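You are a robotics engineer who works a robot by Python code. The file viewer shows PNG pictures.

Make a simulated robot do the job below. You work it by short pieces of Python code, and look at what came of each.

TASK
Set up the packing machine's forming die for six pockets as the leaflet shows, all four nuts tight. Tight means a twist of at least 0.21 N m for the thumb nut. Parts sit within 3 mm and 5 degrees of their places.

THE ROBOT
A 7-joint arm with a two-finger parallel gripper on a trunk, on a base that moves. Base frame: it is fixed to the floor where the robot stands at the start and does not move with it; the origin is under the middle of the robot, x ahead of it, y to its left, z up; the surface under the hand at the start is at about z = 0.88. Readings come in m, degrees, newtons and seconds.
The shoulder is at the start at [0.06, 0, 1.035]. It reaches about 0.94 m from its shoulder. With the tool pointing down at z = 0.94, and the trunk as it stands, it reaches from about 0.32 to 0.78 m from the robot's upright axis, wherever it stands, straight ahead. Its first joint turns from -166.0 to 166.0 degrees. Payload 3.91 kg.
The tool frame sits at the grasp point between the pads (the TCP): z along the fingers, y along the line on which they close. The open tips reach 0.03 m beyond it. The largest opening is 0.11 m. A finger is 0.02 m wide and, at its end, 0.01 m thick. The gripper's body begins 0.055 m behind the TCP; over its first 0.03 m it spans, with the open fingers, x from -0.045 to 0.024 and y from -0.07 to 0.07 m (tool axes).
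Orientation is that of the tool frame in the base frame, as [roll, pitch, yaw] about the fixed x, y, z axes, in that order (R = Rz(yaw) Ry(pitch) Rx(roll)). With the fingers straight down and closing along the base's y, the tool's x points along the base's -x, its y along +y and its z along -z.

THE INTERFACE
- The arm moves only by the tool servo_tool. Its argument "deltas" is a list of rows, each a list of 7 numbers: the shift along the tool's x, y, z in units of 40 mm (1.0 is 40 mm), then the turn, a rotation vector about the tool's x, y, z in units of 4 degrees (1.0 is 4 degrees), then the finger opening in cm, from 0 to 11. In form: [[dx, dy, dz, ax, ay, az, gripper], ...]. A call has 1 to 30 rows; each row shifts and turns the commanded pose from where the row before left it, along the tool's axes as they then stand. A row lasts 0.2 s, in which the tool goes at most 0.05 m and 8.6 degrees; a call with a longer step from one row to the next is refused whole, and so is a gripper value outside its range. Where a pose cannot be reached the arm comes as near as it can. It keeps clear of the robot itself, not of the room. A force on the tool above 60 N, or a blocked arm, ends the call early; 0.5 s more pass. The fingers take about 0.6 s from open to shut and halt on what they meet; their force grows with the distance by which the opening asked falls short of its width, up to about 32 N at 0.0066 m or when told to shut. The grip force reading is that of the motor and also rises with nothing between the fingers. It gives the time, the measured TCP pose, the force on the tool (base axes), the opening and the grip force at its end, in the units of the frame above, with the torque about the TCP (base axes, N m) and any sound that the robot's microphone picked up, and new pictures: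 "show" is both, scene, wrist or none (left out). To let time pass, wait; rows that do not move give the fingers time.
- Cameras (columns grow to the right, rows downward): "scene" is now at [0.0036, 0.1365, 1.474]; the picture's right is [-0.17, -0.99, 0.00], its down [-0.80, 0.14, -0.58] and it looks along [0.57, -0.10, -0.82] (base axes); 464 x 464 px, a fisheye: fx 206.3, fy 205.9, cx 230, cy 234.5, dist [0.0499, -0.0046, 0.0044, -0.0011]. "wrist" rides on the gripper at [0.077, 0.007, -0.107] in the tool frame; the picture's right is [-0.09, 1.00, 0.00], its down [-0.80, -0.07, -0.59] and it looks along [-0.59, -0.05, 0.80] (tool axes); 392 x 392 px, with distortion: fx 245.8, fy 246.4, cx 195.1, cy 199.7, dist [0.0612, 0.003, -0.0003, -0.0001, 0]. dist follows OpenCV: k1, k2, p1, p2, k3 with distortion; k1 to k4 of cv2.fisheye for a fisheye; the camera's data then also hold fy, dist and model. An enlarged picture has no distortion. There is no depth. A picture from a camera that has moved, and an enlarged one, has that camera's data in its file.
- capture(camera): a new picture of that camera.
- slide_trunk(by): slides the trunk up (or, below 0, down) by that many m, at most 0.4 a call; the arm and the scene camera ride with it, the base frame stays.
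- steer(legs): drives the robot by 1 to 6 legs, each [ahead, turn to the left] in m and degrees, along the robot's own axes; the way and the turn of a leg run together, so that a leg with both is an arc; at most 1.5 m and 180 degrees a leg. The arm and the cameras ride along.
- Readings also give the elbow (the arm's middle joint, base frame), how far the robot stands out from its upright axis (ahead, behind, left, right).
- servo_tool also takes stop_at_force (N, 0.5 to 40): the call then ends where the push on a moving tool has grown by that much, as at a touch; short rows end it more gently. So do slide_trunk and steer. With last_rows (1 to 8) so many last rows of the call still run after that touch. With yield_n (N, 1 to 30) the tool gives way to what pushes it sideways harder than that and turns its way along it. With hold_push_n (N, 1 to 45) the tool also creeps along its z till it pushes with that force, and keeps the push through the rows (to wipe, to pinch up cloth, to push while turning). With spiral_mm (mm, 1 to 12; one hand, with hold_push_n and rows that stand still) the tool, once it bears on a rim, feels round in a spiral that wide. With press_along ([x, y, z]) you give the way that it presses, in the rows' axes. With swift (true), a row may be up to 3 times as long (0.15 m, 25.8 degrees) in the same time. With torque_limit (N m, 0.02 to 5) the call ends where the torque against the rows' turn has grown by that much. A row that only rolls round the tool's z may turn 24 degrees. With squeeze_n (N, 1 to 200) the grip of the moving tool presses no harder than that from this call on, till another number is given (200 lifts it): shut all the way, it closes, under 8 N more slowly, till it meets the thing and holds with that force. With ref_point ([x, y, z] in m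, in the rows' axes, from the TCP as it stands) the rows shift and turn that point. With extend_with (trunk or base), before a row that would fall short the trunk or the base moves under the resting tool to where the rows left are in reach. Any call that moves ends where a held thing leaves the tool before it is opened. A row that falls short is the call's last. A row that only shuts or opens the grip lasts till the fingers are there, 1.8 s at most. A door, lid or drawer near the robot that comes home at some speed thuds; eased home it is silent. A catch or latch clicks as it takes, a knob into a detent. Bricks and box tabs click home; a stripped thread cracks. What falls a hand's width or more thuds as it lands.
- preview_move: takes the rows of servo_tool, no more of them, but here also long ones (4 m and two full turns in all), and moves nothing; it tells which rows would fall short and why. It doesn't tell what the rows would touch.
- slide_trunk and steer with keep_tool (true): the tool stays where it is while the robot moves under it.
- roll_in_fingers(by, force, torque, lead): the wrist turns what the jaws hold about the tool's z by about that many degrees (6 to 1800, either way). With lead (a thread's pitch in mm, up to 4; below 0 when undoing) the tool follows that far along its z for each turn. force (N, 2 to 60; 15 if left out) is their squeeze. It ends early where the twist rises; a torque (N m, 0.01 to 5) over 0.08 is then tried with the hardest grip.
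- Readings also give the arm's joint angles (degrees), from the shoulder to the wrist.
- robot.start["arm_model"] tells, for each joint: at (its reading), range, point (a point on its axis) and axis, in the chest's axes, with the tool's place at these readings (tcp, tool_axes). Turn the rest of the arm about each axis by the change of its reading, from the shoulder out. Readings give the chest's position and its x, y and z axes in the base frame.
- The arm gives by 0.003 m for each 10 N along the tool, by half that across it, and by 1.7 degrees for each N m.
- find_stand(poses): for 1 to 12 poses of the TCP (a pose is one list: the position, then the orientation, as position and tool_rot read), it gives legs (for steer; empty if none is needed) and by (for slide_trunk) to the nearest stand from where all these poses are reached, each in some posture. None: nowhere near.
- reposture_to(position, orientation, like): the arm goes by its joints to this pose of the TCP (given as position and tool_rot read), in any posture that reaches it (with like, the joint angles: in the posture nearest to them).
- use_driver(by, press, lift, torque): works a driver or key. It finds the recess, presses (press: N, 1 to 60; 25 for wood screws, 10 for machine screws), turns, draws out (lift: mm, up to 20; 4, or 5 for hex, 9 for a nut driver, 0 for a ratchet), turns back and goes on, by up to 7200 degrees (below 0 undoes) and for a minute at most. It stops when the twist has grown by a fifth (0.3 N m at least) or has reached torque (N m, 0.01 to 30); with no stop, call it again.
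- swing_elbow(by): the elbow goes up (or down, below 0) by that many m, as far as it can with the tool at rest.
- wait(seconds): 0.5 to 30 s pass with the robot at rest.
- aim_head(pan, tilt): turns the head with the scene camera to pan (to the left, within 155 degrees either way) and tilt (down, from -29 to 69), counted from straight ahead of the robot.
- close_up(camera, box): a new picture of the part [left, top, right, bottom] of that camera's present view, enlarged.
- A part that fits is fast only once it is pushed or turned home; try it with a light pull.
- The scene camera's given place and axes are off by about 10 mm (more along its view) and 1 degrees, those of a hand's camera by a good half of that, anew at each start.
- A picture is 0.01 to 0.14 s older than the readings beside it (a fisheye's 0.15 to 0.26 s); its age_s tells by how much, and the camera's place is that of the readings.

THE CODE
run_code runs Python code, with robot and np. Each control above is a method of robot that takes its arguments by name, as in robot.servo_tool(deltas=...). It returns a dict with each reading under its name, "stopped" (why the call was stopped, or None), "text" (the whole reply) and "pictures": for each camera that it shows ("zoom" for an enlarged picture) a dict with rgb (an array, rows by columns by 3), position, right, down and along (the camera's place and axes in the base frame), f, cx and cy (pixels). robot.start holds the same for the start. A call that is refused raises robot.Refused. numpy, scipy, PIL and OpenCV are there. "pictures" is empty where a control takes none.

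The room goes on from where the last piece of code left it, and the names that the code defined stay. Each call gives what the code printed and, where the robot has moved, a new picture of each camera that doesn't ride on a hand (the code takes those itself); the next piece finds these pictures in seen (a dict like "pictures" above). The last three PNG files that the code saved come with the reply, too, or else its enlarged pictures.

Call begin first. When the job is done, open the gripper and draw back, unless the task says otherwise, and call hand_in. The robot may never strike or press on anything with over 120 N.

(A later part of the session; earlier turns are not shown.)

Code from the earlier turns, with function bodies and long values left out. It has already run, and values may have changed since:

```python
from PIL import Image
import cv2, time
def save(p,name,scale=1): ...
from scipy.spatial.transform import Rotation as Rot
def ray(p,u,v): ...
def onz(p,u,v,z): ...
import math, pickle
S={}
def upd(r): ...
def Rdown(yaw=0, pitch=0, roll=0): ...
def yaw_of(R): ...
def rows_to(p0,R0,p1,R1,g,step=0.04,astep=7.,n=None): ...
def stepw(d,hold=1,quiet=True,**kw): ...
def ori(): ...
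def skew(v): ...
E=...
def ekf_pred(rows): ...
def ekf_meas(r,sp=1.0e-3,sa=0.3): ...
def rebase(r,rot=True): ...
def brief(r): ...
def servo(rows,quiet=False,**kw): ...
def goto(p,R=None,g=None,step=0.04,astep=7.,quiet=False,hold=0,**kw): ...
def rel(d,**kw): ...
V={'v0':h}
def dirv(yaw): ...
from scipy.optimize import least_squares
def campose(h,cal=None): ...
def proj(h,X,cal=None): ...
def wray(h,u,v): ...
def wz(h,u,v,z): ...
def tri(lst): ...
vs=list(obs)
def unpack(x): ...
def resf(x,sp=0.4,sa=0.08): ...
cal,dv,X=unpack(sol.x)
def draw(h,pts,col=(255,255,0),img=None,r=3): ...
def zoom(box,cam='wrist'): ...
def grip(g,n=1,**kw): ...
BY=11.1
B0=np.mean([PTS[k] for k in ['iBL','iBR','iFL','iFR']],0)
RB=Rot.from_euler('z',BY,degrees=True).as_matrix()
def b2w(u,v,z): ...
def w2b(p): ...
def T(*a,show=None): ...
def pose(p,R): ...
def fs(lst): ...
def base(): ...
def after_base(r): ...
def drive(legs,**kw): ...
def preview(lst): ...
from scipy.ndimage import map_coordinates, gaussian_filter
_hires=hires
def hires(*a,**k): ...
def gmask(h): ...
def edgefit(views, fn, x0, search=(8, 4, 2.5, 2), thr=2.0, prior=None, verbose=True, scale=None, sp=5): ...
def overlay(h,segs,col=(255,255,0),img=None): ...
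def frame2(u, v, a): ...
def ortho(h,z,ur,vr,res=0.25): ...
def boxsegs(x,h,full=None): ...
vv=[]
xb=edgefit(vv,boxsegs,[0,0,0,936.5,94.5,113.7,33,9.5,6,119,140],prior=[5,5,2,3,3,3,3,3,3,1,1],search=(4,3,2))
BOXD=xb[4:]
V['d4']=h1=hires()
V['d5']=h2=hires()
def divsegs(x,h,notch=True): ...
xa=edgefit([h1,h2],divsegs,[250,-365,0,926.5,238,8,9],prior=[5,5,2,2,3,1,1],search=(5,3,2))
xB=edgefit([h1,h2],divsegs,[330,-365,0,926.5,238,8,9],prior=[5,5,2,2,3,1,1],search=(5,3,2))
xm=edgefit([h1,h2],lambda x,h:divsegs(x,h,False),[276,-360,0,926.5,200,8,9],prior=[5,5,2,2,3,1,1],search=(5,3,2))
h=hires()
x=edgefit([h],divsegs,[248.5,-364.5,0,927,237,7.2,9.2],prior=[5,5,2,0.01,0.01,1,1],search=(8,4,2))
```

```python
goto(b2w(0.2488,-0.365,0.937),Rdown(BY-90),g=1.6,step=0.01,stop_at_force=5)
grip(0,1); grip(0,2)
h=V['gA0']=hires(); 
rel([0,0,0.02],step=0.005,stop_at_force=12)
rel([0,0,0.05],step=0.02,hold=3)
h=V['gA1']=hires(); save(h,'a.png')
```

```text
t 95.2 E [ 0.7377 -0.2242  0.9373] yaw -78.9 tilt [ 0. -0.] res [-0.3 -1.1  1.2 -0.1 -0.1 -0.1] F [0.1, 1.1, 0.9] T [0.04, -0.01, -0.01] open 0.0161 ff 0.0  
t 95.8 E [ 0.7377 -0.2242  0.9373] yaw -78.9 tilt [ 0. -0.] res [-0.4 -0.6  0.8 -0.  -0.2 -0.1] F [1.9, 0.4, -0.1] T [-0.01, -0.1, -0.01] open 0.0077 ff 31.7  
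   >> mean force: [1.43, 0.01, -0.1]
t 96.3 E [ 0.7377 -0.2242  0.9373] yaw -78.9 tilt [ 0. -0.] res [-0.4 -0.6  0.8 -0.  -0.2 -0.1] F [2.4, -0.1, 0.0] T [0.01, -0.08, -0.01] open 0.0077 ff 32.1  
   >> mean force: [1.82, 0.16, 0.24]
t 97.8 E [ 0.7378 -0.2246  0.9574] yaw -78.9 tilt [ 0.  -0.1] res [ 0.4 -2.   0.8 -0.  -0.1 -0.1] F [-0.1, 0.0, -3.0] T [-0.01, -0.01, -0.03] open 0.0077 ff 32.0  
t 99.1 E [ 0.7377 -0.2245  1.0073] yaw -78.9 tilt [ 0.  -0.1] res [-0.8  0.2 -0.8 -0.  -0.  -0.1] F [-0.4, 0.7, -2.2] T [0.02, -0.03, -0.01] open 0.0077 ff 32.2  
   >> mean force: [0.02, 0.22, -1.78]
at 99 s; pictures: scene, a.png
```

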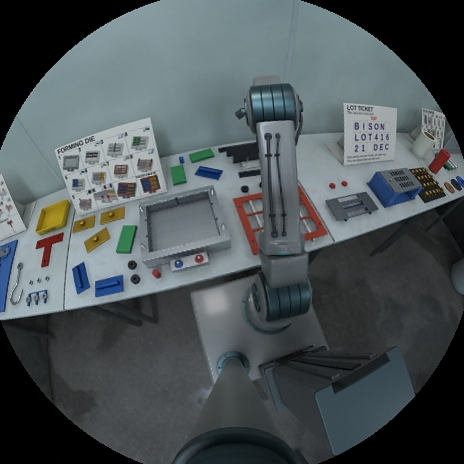

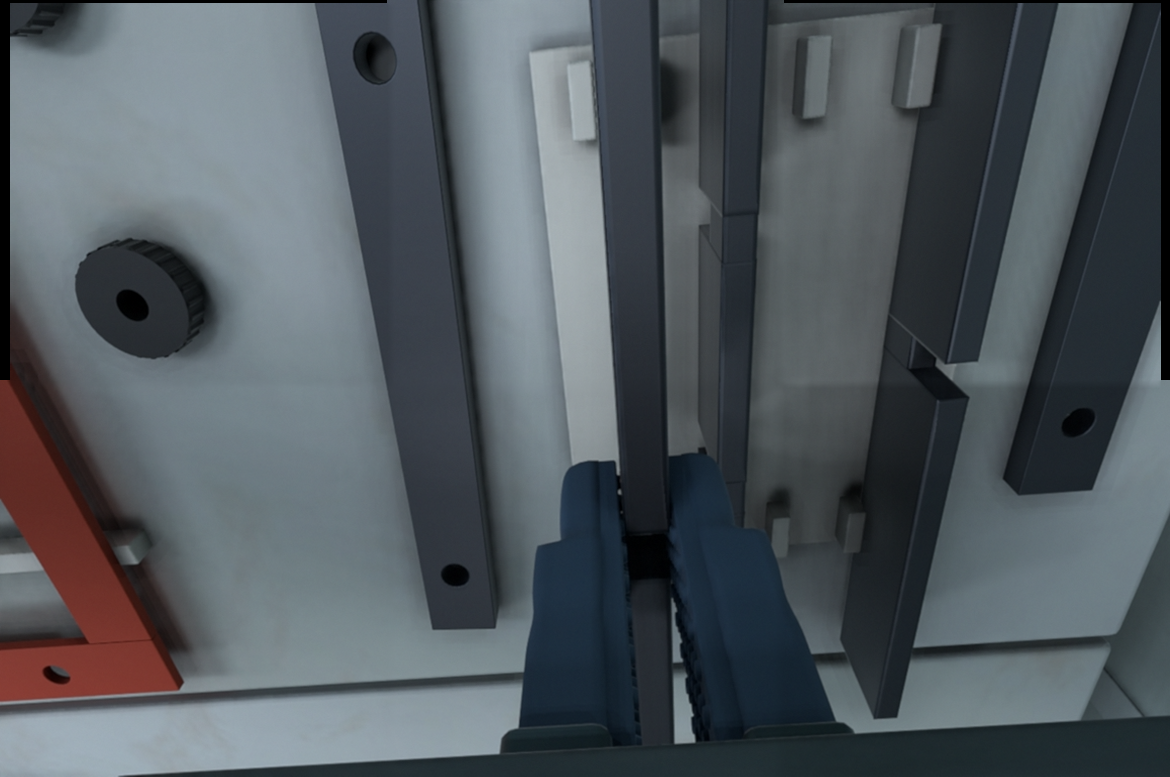

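```python
rel([0,0,0.04]); goto(b2w(0.033,0.0,1.047),Rdown(BY-90),step=0.03); 
goto(b2w(0.033,0.0,0.998),Rdown(BY-90),step=0.02,hold=2)
h=hires()
def boxfit(hs,x0=(0,0,0,936),zfix=False,**k): return edgefit(hs,boxsegs,x0,prior=[10,10,3,0.01 if zfix else 5],**k)
xbx=boxfit([h],search=(8,4,2))
tb=w2b(E['p'])*1e3
x=edgefit([h],divsegs,[tb[0],tb[1],0,tb[2]-10.3,238,8,9.1],prior=[5,5,2,0.01,0.01,1,1],search=(8,4,2)); print(tb)
Image.fromarray(overlay(h,divsegs(x,h)+boxsegs(xbx,h))).save('a.png'); save(h,'b.png')
```

```text
t 100.0 E [ 0.7376 -0.2246  1.0471] yaw -78.9 tilt [ 0.  -0.1] res [-0.2 -0.1 -1.1 -0.  -0.  -0.1] F [0.6, 0.2, -1.1] T [0.0, 0.0, 0.01] open 0.0077 ff 32.2  
t 103.7 E [0.4563 0.0935 1.0472] yaw -79.0 tilt [-0.  0.] res [ 0.7  2.2  0.6 -0.1 -0.  -0.1] F [-1.0, 0.6, -2.7] T [-0.02, -0.02, 0.01] open 0.0077 ff 31.6  
t 104.8 E [0.4559 0.0928 0.9984] yaw -78.9 tilt [0. 0.] res [ 0.3  0.3  1.3 -0.1 -0.1  0. ] F [-0.3, 0.3, -2.2] T [0.02, -0.01, -0.01] open 0.0077 ff 31.5  
   >> mean force: [-0.42, -0.01, -2.26]
fit [ -1.18  -0.5   -0.04 936.5 ] n 267 mad 0.15
fit [ 32.47   1.42   0.05 988.09 238.     7.93   9.34] n 232 mad 0.10
[ 33.1167   0.0871 998.3917]
at 105 s; pictures: scene, a.png, b.png
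```

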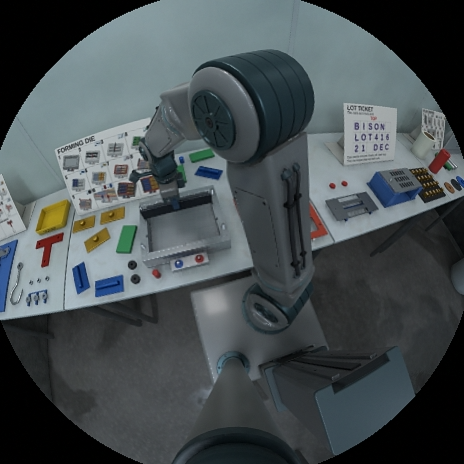

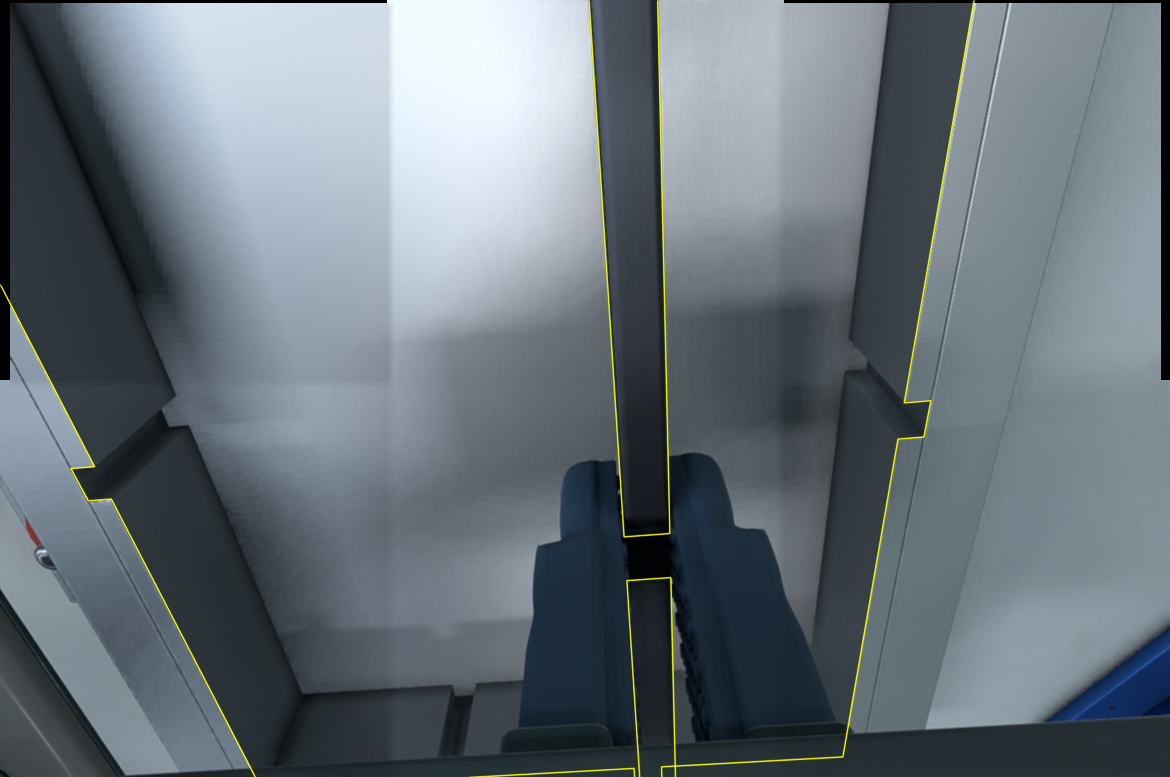

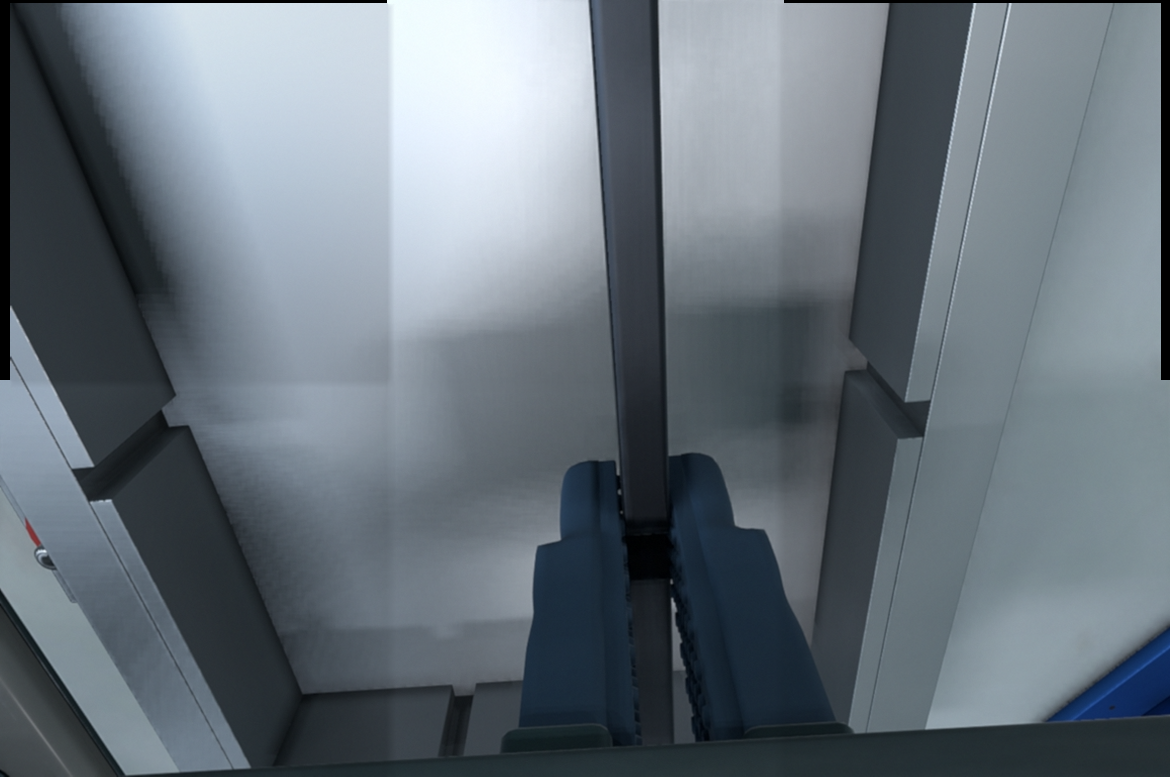

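```python
for k in ['gA0','gA1']:
    hh=V[k]; tb=w2b(hh['tp'])*1e3
    x=edgefit([hh],divsegs,[tb[0],tb[1],0,tb[2]-10.3,238,8,9.1],prior=[5,5,2,0.01,0.01,1,1],search=(8,4,2)); print(x[:2]-tb[:2])
def relb(du,dv,dz,dyaw=0,**kw):
    return goto(E['p']+RB@np.array([du,dv,dz])*1e-3,Rot.from_euler('z',dyaw,degrees=True).as_matrix()@E['R'],**kw)
def FT(sec=None):
    r=S['r']
    if sec: r=upd(robot.wait(seconds=sec))
    F=np.array(r.get('mean force',r['contact_force'])); print('   box-frame F',(F@RB).round(1),'T',(np.array(r['torque'])@RB).round(2),'p',(w2b(r['position'])*1e3).round(1))
relb(-0.6,-1.5,-6,-0.08,step=0.005,hold=1)
r=relb(0,0,-10,step=0.001,stop_at_force=3); FT(0.5)
```

```text
fit [ 248.16 -363.95    0.07  926.97  238.      7.98    9.27] n 206 mad 0.09
[-0.5073  1.3147]
fit [ 247.88 -364.26   -0.02  997.01  238.      7.88    9.22] n 224 mad 0.11
[-0.6586  1.3227]
t 105.7 E [0.4557 0.0915 0.9923] yaw -79.0 tilt [-0.  0.] res [ 0.5  1.1 -0.3 -0.1 -0.  -0. ] F [0.9, 0.3, -1.1] T [-0.05, 0.02, 0.0] open 0.0077 ff 32.0  
t 107.8 E [0.4554 0.0919 0.9877] yaw -79.0 tilt [-0.  0.] res [0. 0. 0. 0. 0. 0.] F [3.6, -0.3, -2.9] T [-0.02, -0.12, 0.0] open 0.0077 ff 31.7 STOP: stopped in row 8: the force on the tool changed by as much as was asked; the commanded pose now lies on the row's line, as far along as the tool got
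   box-frame F [ 2.7 -0.4 -2.7] T [ 0.01 -0.19  0.01] p [ 32.4  -0.7 987.7]
at 108 s; pictures: scene
```

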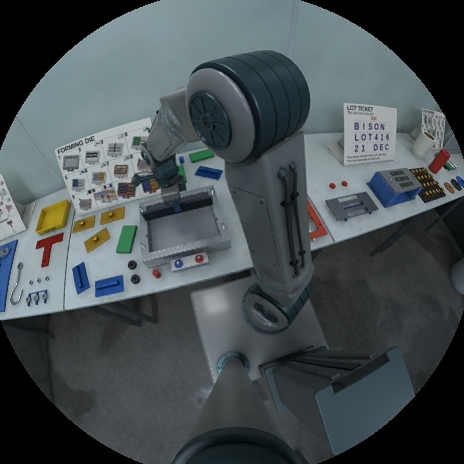

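```python
import re
def servo(rows,quiet=False,**kw):
    for i in range(0,len(rows),30):
        rr=rows[i:i+30]
        r=upd(robot.servo_tool(deltas=rr,**kw))
        free='hold_push_n' in kw or 'yield_n' in kw
        m=re.search(r'stopped in row (\d+)',str(r['stopped']))
        if r['stopped'] and m and "row's line" in r['stopped'] and not free:
            k=int(m.group(1)); ekf_pred(rr[:k-1]); last=np.array(rr[k-1]); d=E['R']@last[:3]*0.04; a=E['R']@np.radians(last[3:6]*4)
            ekf_pred([list(last*0.5)]); J=np.r_[d,a]; L=np.linalg.norm(d)
            if L>1e-6: J=J/L*max(L*0.3,0.0015)
            E['P']=E['P']+np.outer(J,J); E['lastpos']=[0,0,0]; rr_=dict(r); rr_['contact_force']=[0,0,0]; ekf_meas(rr_); break
        elif r['stopped'] or free:
            ekf_pred(rr); rebase(r,rot=any(np.abs(x[3:6]).max()>0.05 for x in np.array(rr)) or 'yield_n' in kw)
            if r['stopped']: break
        else:
            ekf_pred(rr)
            if np.linalg.norm(np.array(r['position'])-E['p'])>0.008 and np.linalg.norm(r['contact_force'])<4: print('!! far off, rebase',np.array(r['position'])-E['p']); rebase(r)
            else: ekf_meas(r)
    if not quiet or r['stopped']: brief(r)
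    return r
E['p']=np.array([0.4557,0.0915,0.986]); E['P'][:3,:3]=np.diag([0.5e-3**2,0.5e-3**2,1.5e-3**2])
relb(0.6,0,0,hold=2); FT()
r=relb(0,0,-15,step=0.002,stop_at_force=5); FT(0.5)
```

```text
t 109.0 E [0.4561 0.0914 0.9868] yaw -79.0 tilt [-0.   0.1] res [-0.9 -0.9  1.2 -0.  -0.2  0.1] F [0.7, 1.4, -2.0] T [0.05, -0.04, 0.0] open 0.0077 ff 32.3  
   >> mean force: [1.44, 1.08, -1.71]
   box-frame F [ 1.6  0.8 -1.7] T [ 0.04 -0.05  0.  ] p [ 32.3  -1.9 987.2]
t 111.1 E [0.456  0.0914 0.9717] yaw -79.0 tilt [-0.  0.] res [-0.9 -0.4 -0.2 -0.1 -0.1  0.1] F [0.4, 0.2, -2.5] T [0.0, 0.01, 0.03] open 0.0077 ff 32.3  
   box-frame F [-0.6 -0.1 -2.5] T [ 0.01 -0.02 -0.01] p [ 32.1  -1.6 971.8]
at 112 s; pictures: scene
```

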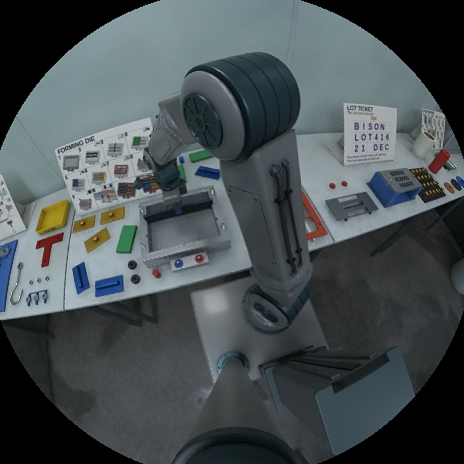

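```python
r=relb(0,0,-30,step=0.002,stop_at_force=6); FT(0.5)
h=hires(); save(h,'a.png')
```

```text
t 115.3 E [0.4559 0.0914 0.9459] yaw -79.0 tilt [-0.  0.] res [-0.5  0.1  4.4 -0.  -0.1  0.1] F [-0.4, -0.2, -2.6] T [0.0, 0.0, 0.01] open 0.0077 ff 32.1 STOP: stopped in row 16: the force on the tool changed by as much as was asked; the commanded pose now lies on the row's line, as far along as the tool got
   box-frame F [ 0.3 -0.1 -2.5] T [ 0.01 -0.02  0.01] p [ 32.4  -1.  947.2]
at 116 s; pictures: scene, a.png
```

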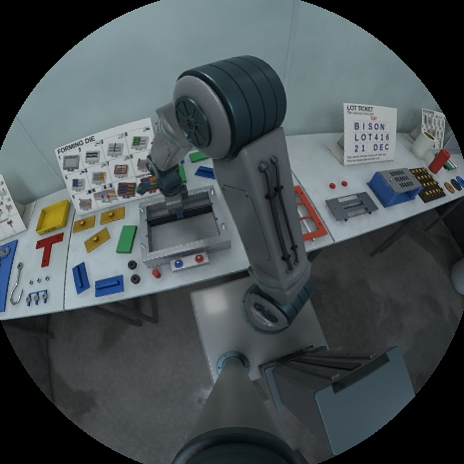

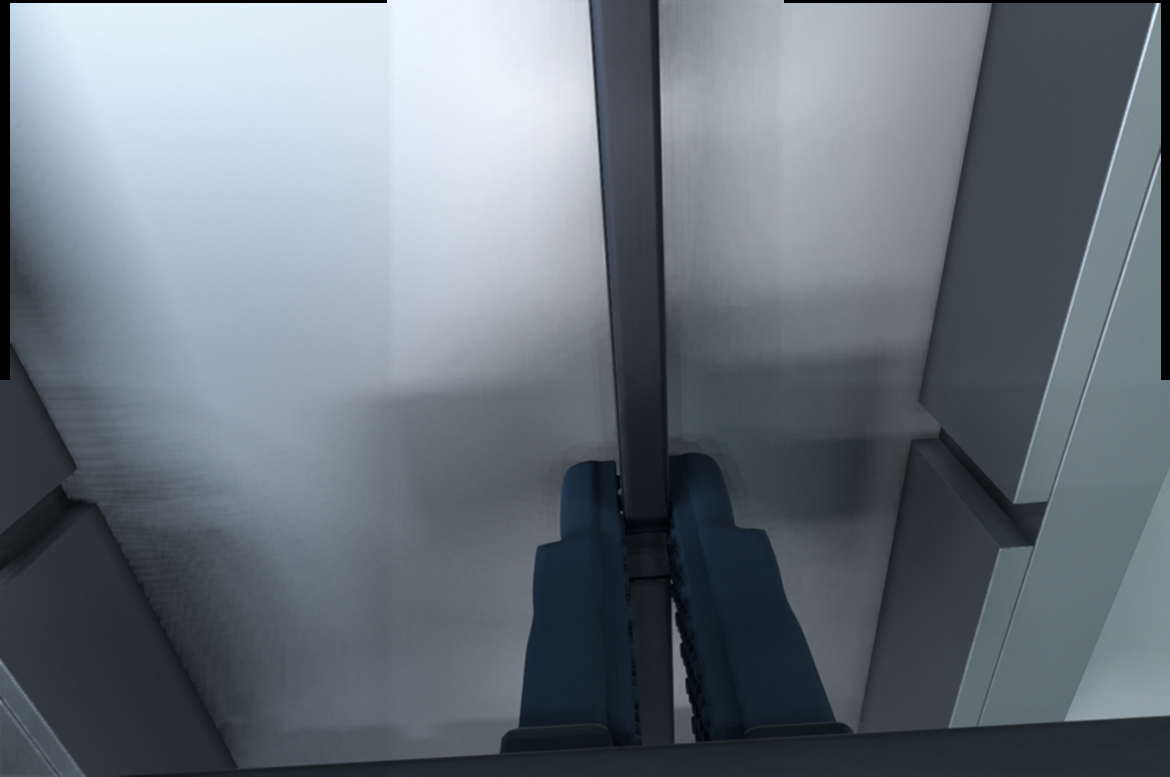

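```python
import inspect
def servo(rows,quiet=False,**kw):
    for i in range(0,len(rows),30):
        rr=rows[i:i+30]
        r=upd(robot.servo_tool(deltas=rr,**kw))
        free='hold_push_n' in kw or 'yield_n' in kw
        m=re.search(r'stopped in row (\d+)',str(r['stopped']))
        if r['stopped'] and m and "row's line" in r['stopped'] and not free:
            k=int(m.group(1)); ekf_pred(rr[:k-1])
            mv=[x for x in rr[:k] if np.abs(x[:6]).max()>0]
            last=np.array(mv[-1]); d=E['R']@last[:3]*0.04; a=E['R']@np.radians(last[3:6]*4)
            J=np.r_[d,a]; L=np.linalg.norm(d)
            J=J/L*0.02 if L>1e-6 else J*3
            E['P']=E['P']+np.outer(J,J); E['lastpos']=[0,0,0]; rr_=dict(r); rr_['contact_force']=[0,0,0]; ekf_meas(rr_); break
        elif r['stopped'] or free:
            ekf_pred(rr); rebase(r,rot=any(np.abs(x[3:6]).max()>0.05 for x in np.array(rr)) or 'yield_n' in kw)
            if r['stopped']: break
        else:
            ekf_pred(rr)
            if np.linalg.norm(np.array(r['position'])-E['p'])>0.008 and np.linalg.norm(r['contact_force'])<4: print('!! far off, rebase',np.array(r['position'])-E['p']); rebase(r)
            else: ekf_meas(r)
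    if r['stopped']: r['stopped_full']=r['stopped']; r['text']=r['text'].replace(r['stopped'],r['stopped'][:70]); r['stopped']=r['stopped'][:70]
    if not quiet or r['stopped']: brief(r)
    return r
E['p'][2]=0.947; E['P'][2,2]=1e-6
relb(0,0,-1,hold=2); FT()
grip(2.0,2); relb(0,0,40,step=0.02)
goto(b2w(0.0,0.075,1.11),Rdown(BY-90),hold=1); h=hires(); xbx=boxfit([h]); save(h,'a.png')
goto(b2w(0.25,-0.3,1.06),Rdown(BY-90),g=1.8,quiet=True);goto(b2w(0.328,-0.3645,1.01),Rdown(BY-90),quiet=True); goto(b2w(0.328,-0.3645,0.975),Rdown(BY-90),hold=1,step=0.02)
h=hires()
x=edgefit([h],divsegs,[328,-364.5,0,927,238,8,9.2],prior=[5,5,2,0.01,0.01,1,1],search=(8,4,2))
Image.fromarray(overlay(h,divsegs(x,h))).save('b.png'); print(w2b(E['p']))
```

```text
t 116.4 E [0.4559 0.0914 0.946 ] yaw -79.0 tilt [-0.  0.] res [-0.5  0.3  1.1 -0.  -0.1  0.1] F [0.2, -0.5, 0.5] T [-0.15, -0.02, -0.02] open 0.0077 ff 32.0  
   >> mean force: [-0.11, -0.08, 0.05]
   box-frame F [-0.1 -0.1  0. ] T [-0.15  0.01 -0.02] p [ 32.4  -0.9 947.1]
t 117.6 E [0.4559 0.0913 0.9465] yaw -79.0 tilt [-0.  0.] res [ 0.2 -0.4  1.  -0.  -0.1  0.2] F [0.5, -0.4, 0.3] T [0.01, 0.01, 0.04] open 0.0198 ff 0.1  
   >> mean force: [-0.09, -0.25, -0.46]
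t 118.7 E [0.4559 0.0913 0.9862] yaw -79.0 tilt [-0.  0.] res [-0.3 -0.1 -0.8 -0.  -0.2  0.2] F [-1.2, -0.2, -0.3] T [0.0, -0.02, -0.02] open 0.0198 ff 0.1  
t 120.0 E [0.4088 0.1601 1.1102] yaw -78.9 tilt [-0. -0.] res [-1.   0.7  0.9 -0.1 -0.2  0. ] F [0.0, -0.3, 0.1] T [0.01, -0.01, 0.01] open 0.0198 ff 0.0  
fit [  0.45  -0.31   0.05 934.39] n 325 mad 0.16
t 126.0 E [ 0.8156 -0.2083  0.9754] yaw -78.9 tilt [-0. -0.] res [ 0.9 -0.6  1.3 -0.1 -0.1  0.1] F [0.1, 0.8, 0.5] T [-0.01, -0.01, 0.0] open 0.0175 ff 0.0  
fit [ 327.81 -364.41    0.16  927.    238.      7.13    9.07] n 284 mad 0.52
[ 0.3282 -0.3646  0.9754]
at 126 s; pictures: scene, a.png, b.png
```

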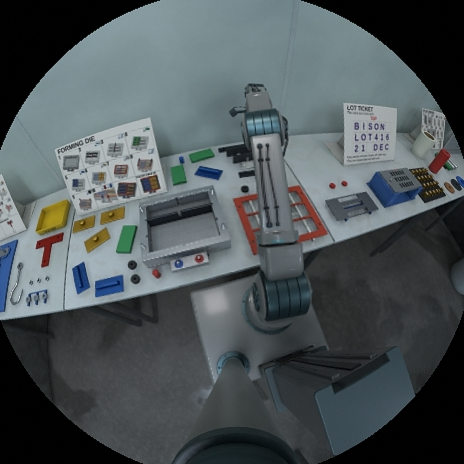

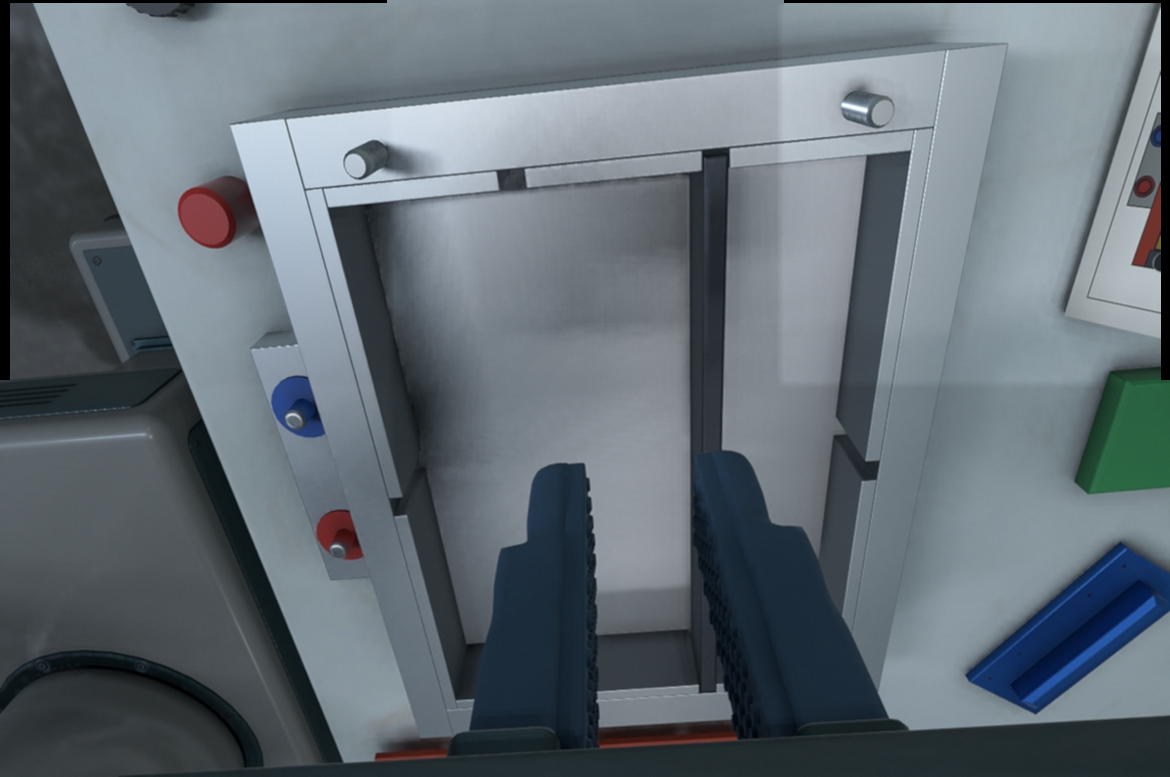

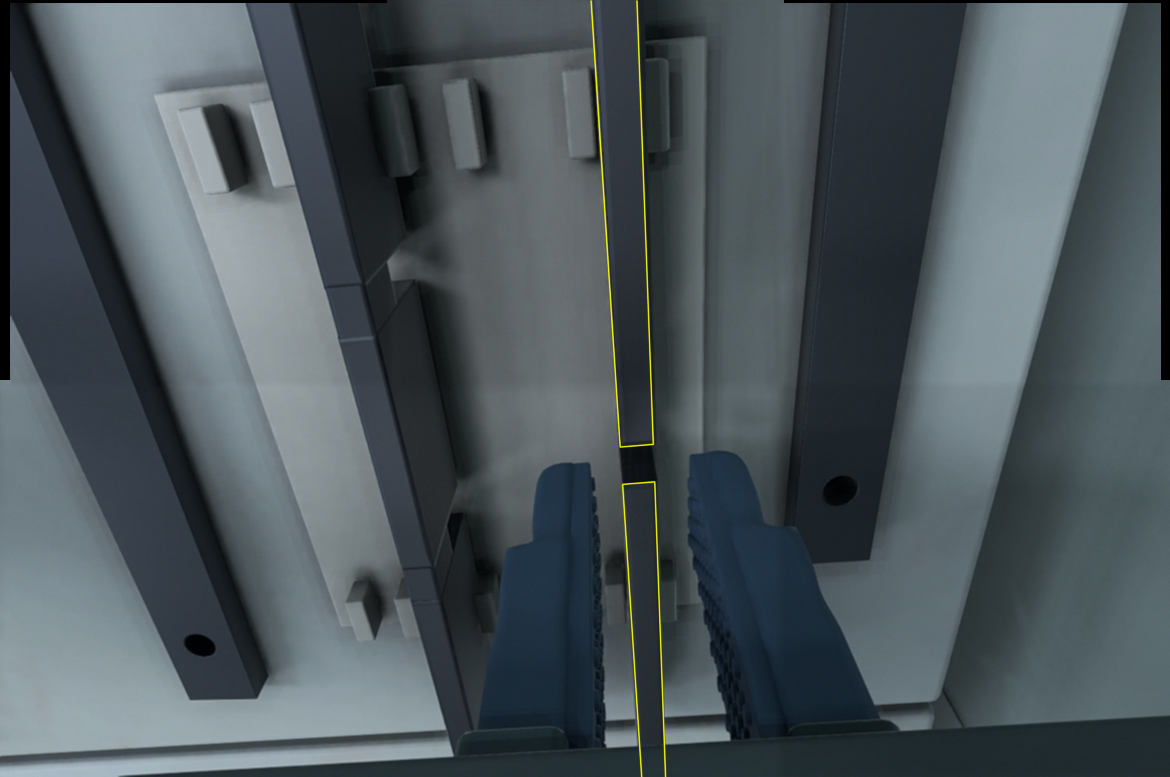

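```python
goto(b2w(0.3284,-0.3645,0.937),Rdown(BY-90),g=1.7,step=0.01,stop_at_force=5)
grip(0,1,quiet=True); grip(0,2)
rel([0,0,0.02],step=0.005,stop_at_force=12)
rel([0,0,0.05],step=0.02,hold=2)
goto(b2w(0.25,-0.28,1.047),Rdown(BY-90),step=0.03,quiet=True)
goto(b2w(-0.033,0.0,1.047),Rdown(BY-90),step=0.03,quiet=True); 
goto(b2w(-0.033,0.0,0.998),Rdown(BY-90),step=0.02,hold=2)
h=hires()
xbx=boxfit([h],search=(8,4,2))
tb=w2b(E['p'])*1e3
x=edgefit([h],divsegs,[tb[0],tb[1],0,tb[2]-10.3,238,8,9.1],prior=[5,5,2,0.01,0.01,1,1],search=(8,4,2)); print(tb)
Image.fromarray(overlay(h,divsegs(x,h)+boxsegs(xbx,h))).save('a.png')
```

```text
t 128.0 E [ 0.816  -0.2084  0.937 ] yaw -78.9 tilt [ 0. -0.] res [ 1.1 -1.7 -0.1 -0.1 -0.   0.1] F [0.7, -0.7, -0.4] T [0.06, 0.01, -0.02] open 0.0175 ff 0.0  
t 129.0 E [ 0.8161 -0.2086  0.9371] yaw -78.9 tilt [-0. -0.] res [ 1.  -1.1  0.2 -0.1 -0.   0.1] F [0.4, 0.4, 0.1] T [0.15, 0.08, 0.04] open 0.0075 ff 32.1  
   >> mean force: [-0.4, 0.07, 0.36]
t 130.5 E [ 0.8159 -0.2086  0.957 ] yaw -78.9 tilt [ 0. -0.] res [-1.2 -0.1 -0.6 -0.1 -0.   0.1] F [-0.1, 0.5, -2.3] T [-0.01, 0.02, 0.0] open 0.0075 ff 32.3  
t 131.6 E [ 0.8159 -0.209   1.0068] yaw -78.9 tilt [ 0. -0.] res [ 0.2 -2.6 -1.3 -0.1 -0.   0.1] F [-0.4, 0.1, -2.4] T [-0.02, -0.03, 0.04] open 0.0075 ff 31.8  
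   >> mean force: [0.32, -0.14, -1.57]
t 137.7 E [0.3909 0.0797 0.998 ] yaw -78.9 tilt [ 0. -0.] res [-0.2 -1.  -0.  -0.2 -0.   0.1] F [0.7, 1.0, -2.6] T [0.02, -0.01, -0.01] open 0.0075 ff 32.3  
   >> mean force: [0.09, -0.32, -2.44]
fit [ -0.65   1.2   -0.01 935.86] n 213 mad 0.16
fit [-33.75   0.3    0.03 987.7  238.     8.03   9.4 ] n 230 mad 0.11
[-33.1302  -0.2319 998.0015]
at 138 s; pictures: scene, a.png
```

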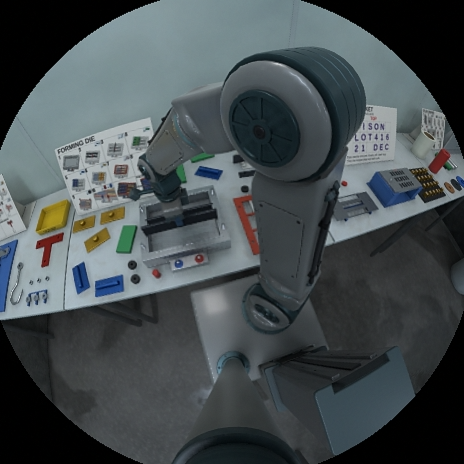

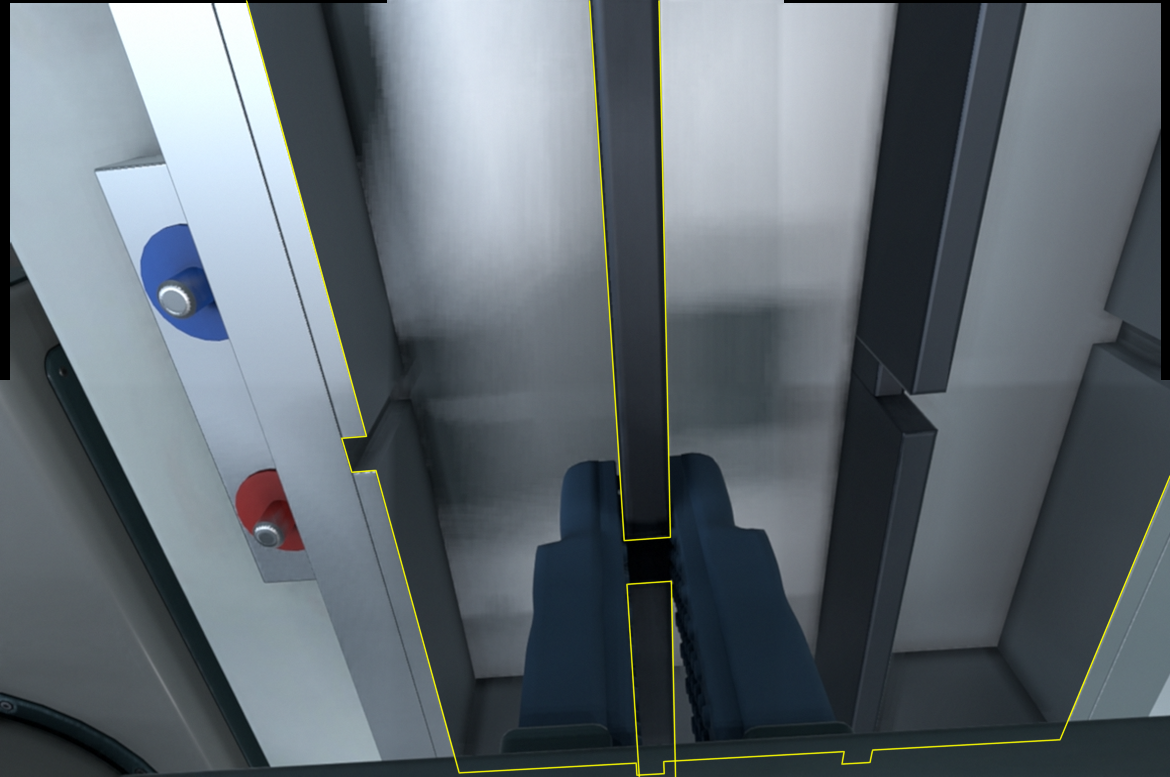

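```python
x1_=edgefit([h],divsegs,[32.4,1,0,935.5,238,8,9.1],prior=[5,5,2,0.01,0.01,0.01,1],search=(6,3,2))
relb(0.5,1.0,-6,-0.04,step=0.005,hold=1)
r=relb(0,0,-12,step=0.0015,stop_at_force=4); FT(0.5)
if not r['stopped']:
    r=relb(0,0,-35,step=0.002,stop_at_force=6); FT(0.5)
```

```text
fit [ 32.97   0.26  -0.11 935.5  238.     7.57   9.49] n 301 mad 0.24
t 138.5 E [0.391  0.0809 0.9921] yaw -78.9 tilt [ 0. -0.] res [-1.2  0.4  0.4 -0.2 -0.   0.1] F [-0.4, 0.3, -1.9] T [-0.03, 0.02, 0.06] open 0.0075 ff 32.2  
t 140.8 E [0.391  0.0806 0.98  ] yaw -78.9 tilt [ 0. -0.] res [ 0.4 -1.5 -0.3 -0.3 -0.1  0. ] F [-0.5, -1.0, -1.5] T [0.01, 0.0, -0.09] open 0.0075 ff 31.8  
   box-frame F [-0.4 -0.4 -2.2] T [-0.01 -0.01 -0.01] p [-32.7  -0.6 979.8]
t 145.2 E [0.3911 0.0807 0.9452] yaw -78.9 tilt [ 0. -0.] res [ 0.3  0.2  1.2 -0.3 -0.1  0. ] F [0.0, 0.1, 0.4] T [-0.31, -0.06, 0.01] open 0.0075 ff 32.5  
   box-frame F [-0.7  0.1  0.5] T [0.07 0.02 0.  ] p [-32.7   0.6 946.1]
at 146 s; pictures: scene
```

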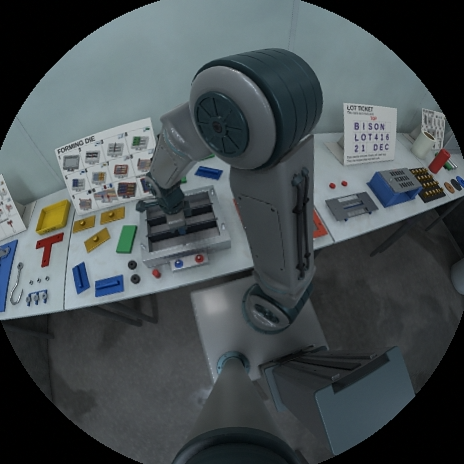

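```python
grip(2.0,2); relb(0,0,40,step=0.02,quiet=True); relb(0,0,50,quiet=True)
goto(b2w(0.2742,-0.361,1.03),Rdown(BY-90),g=1.8,quiet=True); goto(b2w(0.2742,-0.30,1.0),Rdown(BY-90),hold=1,step=0.02)
h=hires()
def xsegs(x,h):
    u,v,a,z,L,t,nc=x; f=frame2(u,v,a); S_=[]
    for s_ in(-1,1):
        S_+=[(f(s_*t/2,-L/2,z),f(s_*t/2,L/2,z)),(f(-t/2,s_*L/2,z),f(t/2,s_*L/2,z))]
    return S_
x=edgefit([h],xsegs,[274.2,-361,0,927,200,8,33],prior=[5,5,2,0.01,0.01,1,1],search=(8,4,2))
Image.fromarray(overlay(h,xsegs(x,h))).save('a.png'); print(w2b(E['p'])); V['m0']=h
goto(b2w(x[0]*1e-3,x[1]*1e-3,0.975),Rdown(BY-90),hold=1,step=0.02)
h=hires(); save(h,'b.png'); V['m1']=h
```

```text
t 146.2 E [0.3911 0.0807 0.9452] yaw -78.9 tilt [0. 0.] res [ 0.5  0.3  0.1 -0.3  0.   0.1] F [-0.1, -0.1, -0.4] T [0.01, -0.04, -0.02] open 0.0197 ff 0.0  
   >> mean force: [-0.23, -0.33, 0.13]
t 152.5 E [ 0.7505 -0.1551  1.0002] yaw -78.9 tilt [-0. -0.] res [ 1.6  0.4  1.  -0.4 -0.1  0.2] F [-0.3, -0.4, 0.6] T [0.0, 0.02, 0.02] open 0.0177 ff 0.0  
fit [ 272.72 -360.17   -0.08  927.    200.      7.68   33.  ] n 161 mad 0.22
[ 0.2745 -0.2999  1.0002]
t 153.6 E [ 0.7605 -0.2144  0.9754] yaw -78.9 tilt [-0. -0.] res [ 0.8  0.9  1.6 -0.3  0.   0.2] F [0.5, -0.2, -0.5] T [0.02, 0.02, -0.02] open 0.0177 ff 0.1
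at 154 s; pictures: scene, a.png, b.png
```

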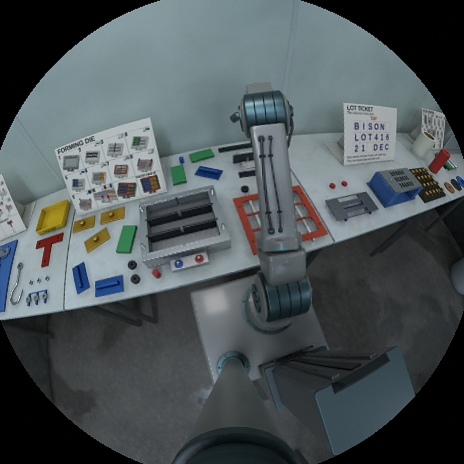

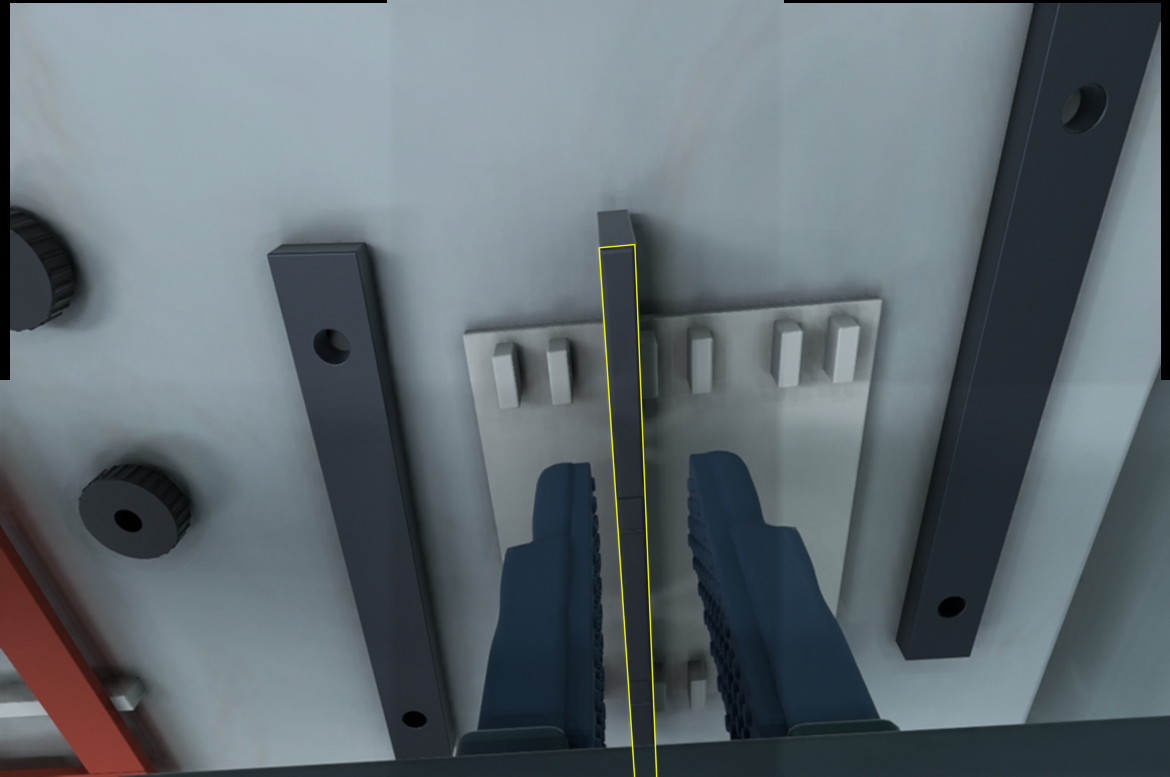

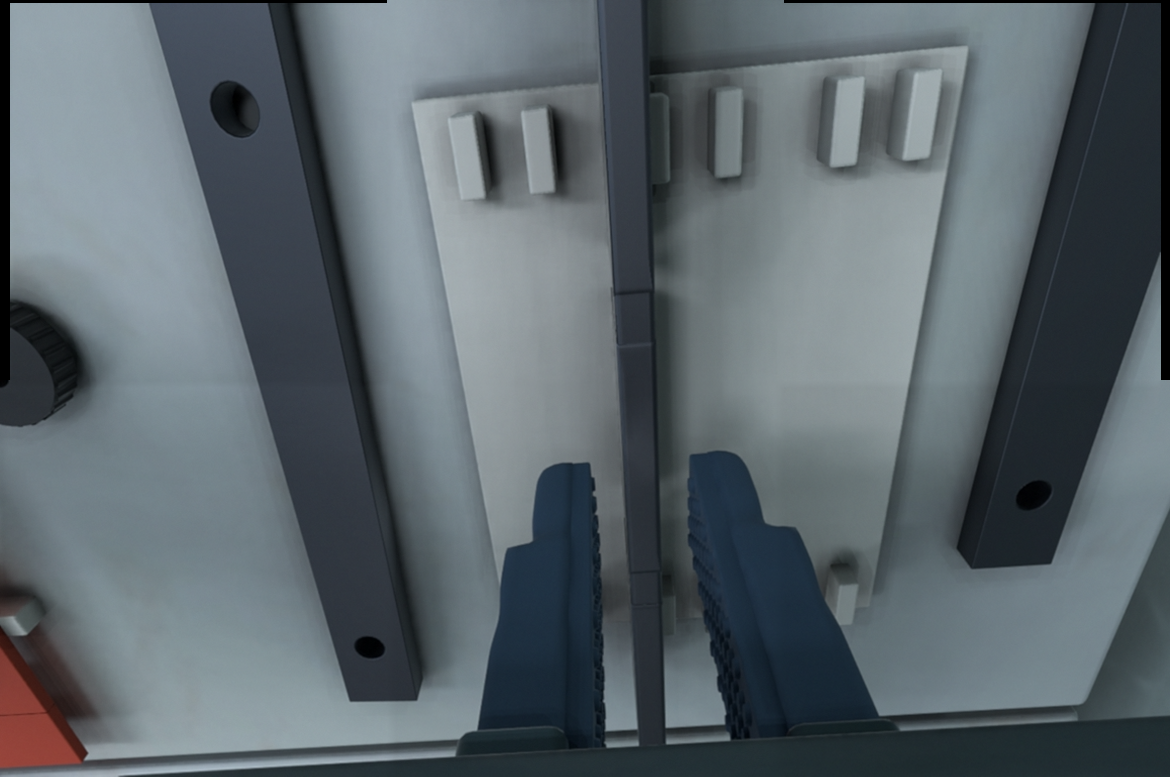

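```python
print([(w2b(wz(h,*uv,0.927))*1e3).round(1) for uv in [(632,291),(635,344),(646,571),(647,603)]])
relb(0.3,0,-38,g=1.7,step=0.01,stop_at_force=5)
grip(0,1,quiet=True); grip(0,2)
rel([0,0,0.02],step=0.005,stop_at_force=12)
rel([0,0,0.05],step=0.02,quiet=True)
goto(b2w(0.2,-0.28,1.05),Rdown(BY-90),step=0.03,quiet=True)
goto(b2w(0,0.0,1.05),Rdown(BY),step=0.03,quiet=True); 
goto(b2w(0,0.0,0.998),Rdown(BY),step=0.02,hold=2)
h=hires()
xbx=boxfit([h],search=(8,4,2))
tb=w2b(E['p'])*1e3
def xsegs2(x,h):
    u,v,a,z,t,nw=x; f=frame2(u,v,a); S_=[]
    for s_ in(-1,1):
        S_+=[(f(s_*t/2,-100,z),f(s_*t/2,100,z))]
        for e in (-1,1): S_+=[(f(-t/2+1,s_*33+e*nw/2,z),f(t/2-1,s_*33+e*nw/2,z))]
    return S_
x=edgefit([h],xsegs2,[tb[0],tb[1],90,tb[2]-10.3,8,9.3],prior=[5,5,2,0.01,1,1],search=(8,4,2),thr=1.0); print(tb)
Image.fromarray(overlay(h,xsegs2(x,h)+boxsegs(xbx,h))).save('a.png'); save(h,'b.png')
```

```text
[array([ 273.2, -323.3,  927. ]), array([ 273.3, -333.5,  927. ]), array([ 273.5, -388.3,  927. ]), array([ 273.4, -398. ,  927. ])]
t 155.5 E [ 0.7604 -0.2143  0.9376] yaw -78.9 tilt [-0. -0.] res [-2.2  0.4  1.3 -0.3 -0.   0.2] F [0.5, -0.2, -0.4] T [-0.01, 0.02, -0.01] open 0.0177 ff 0.2  
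t 156.6 E [ 0.7602 -0.2143  0.9378] yaw -78.9 tilt [ 0. -0.] res [-1.2  0.5  1.  -0.3  0.   0.1] F [0.3, -0.1, 0.4] T [0.11, 0.05, 0.02] open 0.0074 ff 32.2  
   >> mean force: [-0.29, 0.03, 0.4]
t 158.0 E [ 0.7602 -0.2143  0.9577] yaw -78.9 tilt [ 0. -0.] res [ 0.1 -0.3 -0.2 -0.2 -0.   0.2] F [0.0, -0.8, -2.1] T [0.01, 0.02, -0.02] open 0.0074 ff 31.8  
t 164.3 E [0.4232 0.0861 0.9979] yaw 11.1 tilt [0. 0.] res [-0.9 -1.3 -0.2 -0.2  0.1  0.3] F [-0.4, -0.1, -1.1] T [0.0, 0.0, -0.04] open 0.0074 ff 32.2  
   >> mean force: [-0.11, 0.37, -2.26]
fit [ -0.08   0.76  -0.39 936.17] n 229 mad 0.20
fit [  0.34  -0.95  89.99 987.65   7.98   9.43] n 151 mad 0.15
[ -0.2812  -0.2523 997.9497]
at 164 s; pictures: scene, a.png, b.png
```

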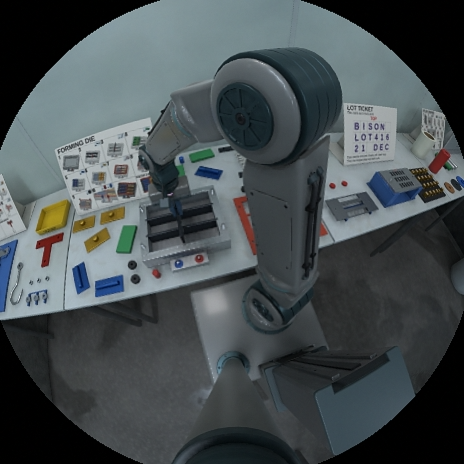

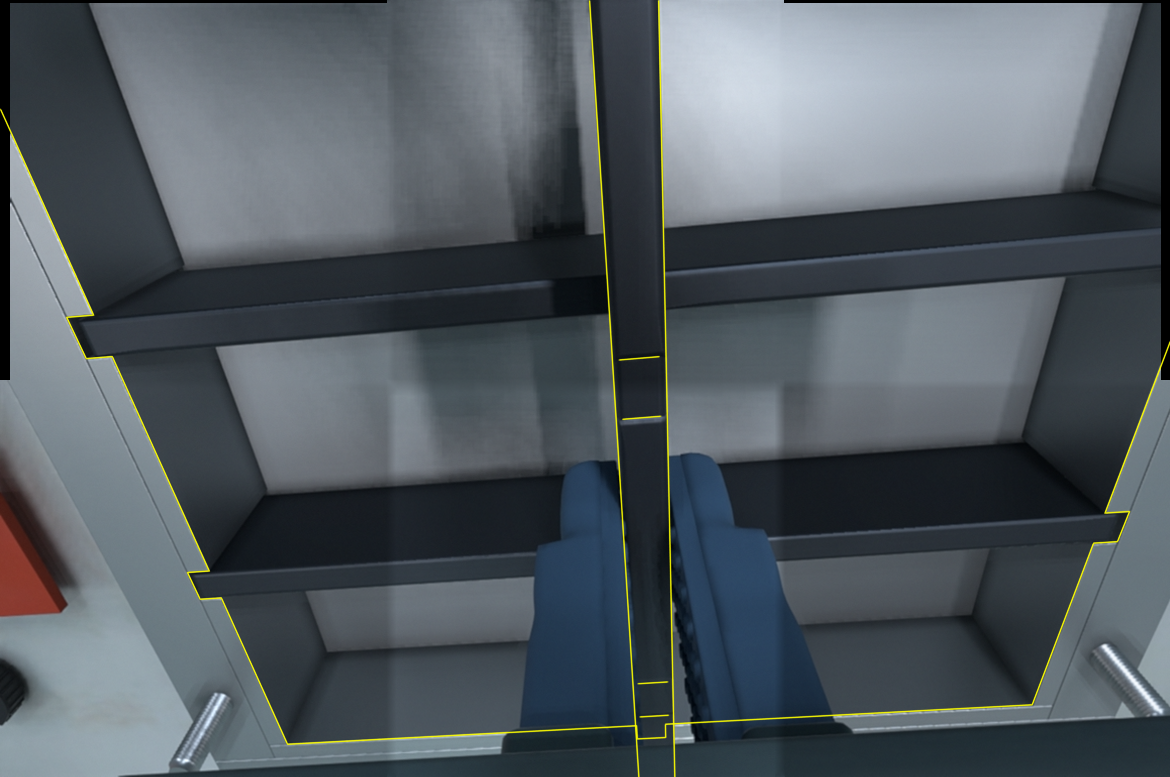

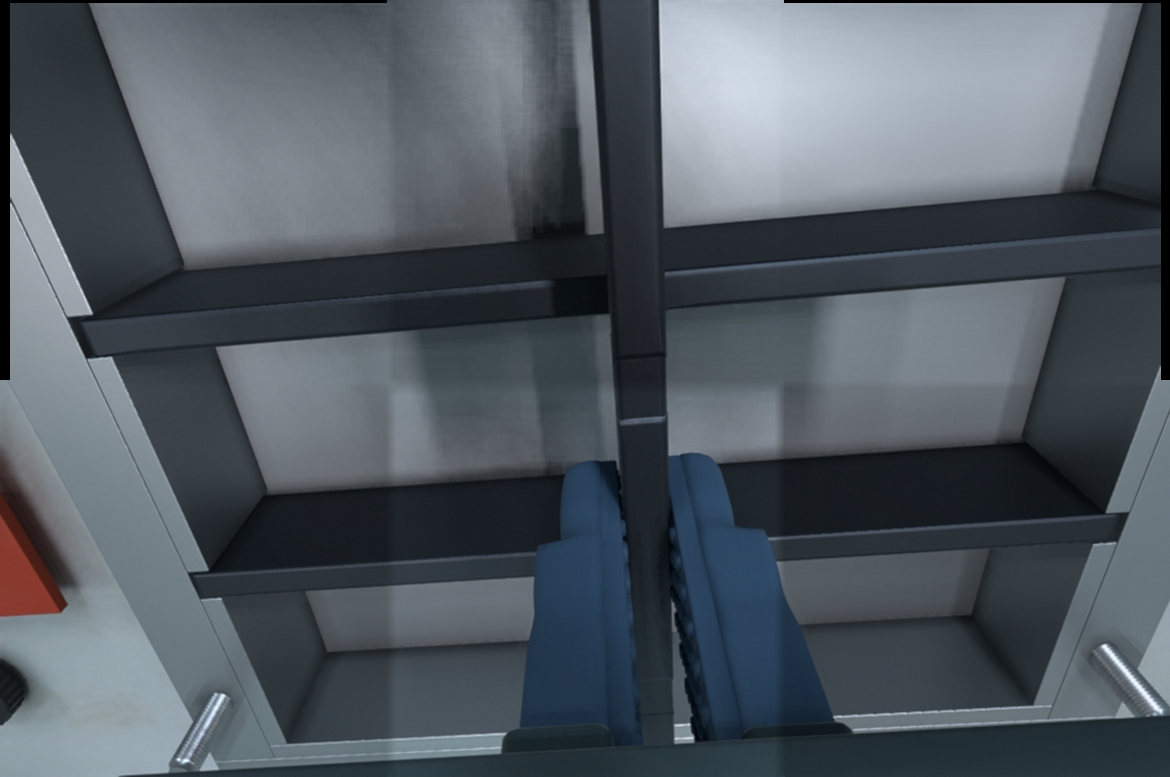

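```python
relb(-0.3,1.8,-6,-0.33,step=0.005,hold=1)
r=relb(0,0,-12,step=0.0015,stop_at_force=4); FT(0.5)
if not r['stopped']:
    r=relb(0,0,-35,step=0.002,stop_at_force=5); FT(0.5)
```

```text
t 165.1 E [0.4228 0.0877 0.9918] yaw 10.8 tilt [0. 0.] res [ 2.  -0.6 -0.7 -0.2  0.1  0. ] F [0.1, 0.5, -1.2] T [-0.02, 0.0, 0.01] open 0.0074 ff 32.2  
t 166.3 E [0.4228 0.0879 0.9905] yaw 10.8 tilt [0. 0.] res [-0.1  1.6  2.7 -0.2  0.1  0. ] F [1.1, -0.1, -2.0] T [0.0, -0.08, -0.01] open 0.0074 ff 31.9 STOP: stopped in row 4: the force on the tool changed by as much as was aske
   box-frame F [-0.1 -0.1 -1.5] T [ 0.01 -0.02 -0.03] p [ -0.2   3.  990.5]
at 167 s; pictures: scene
```

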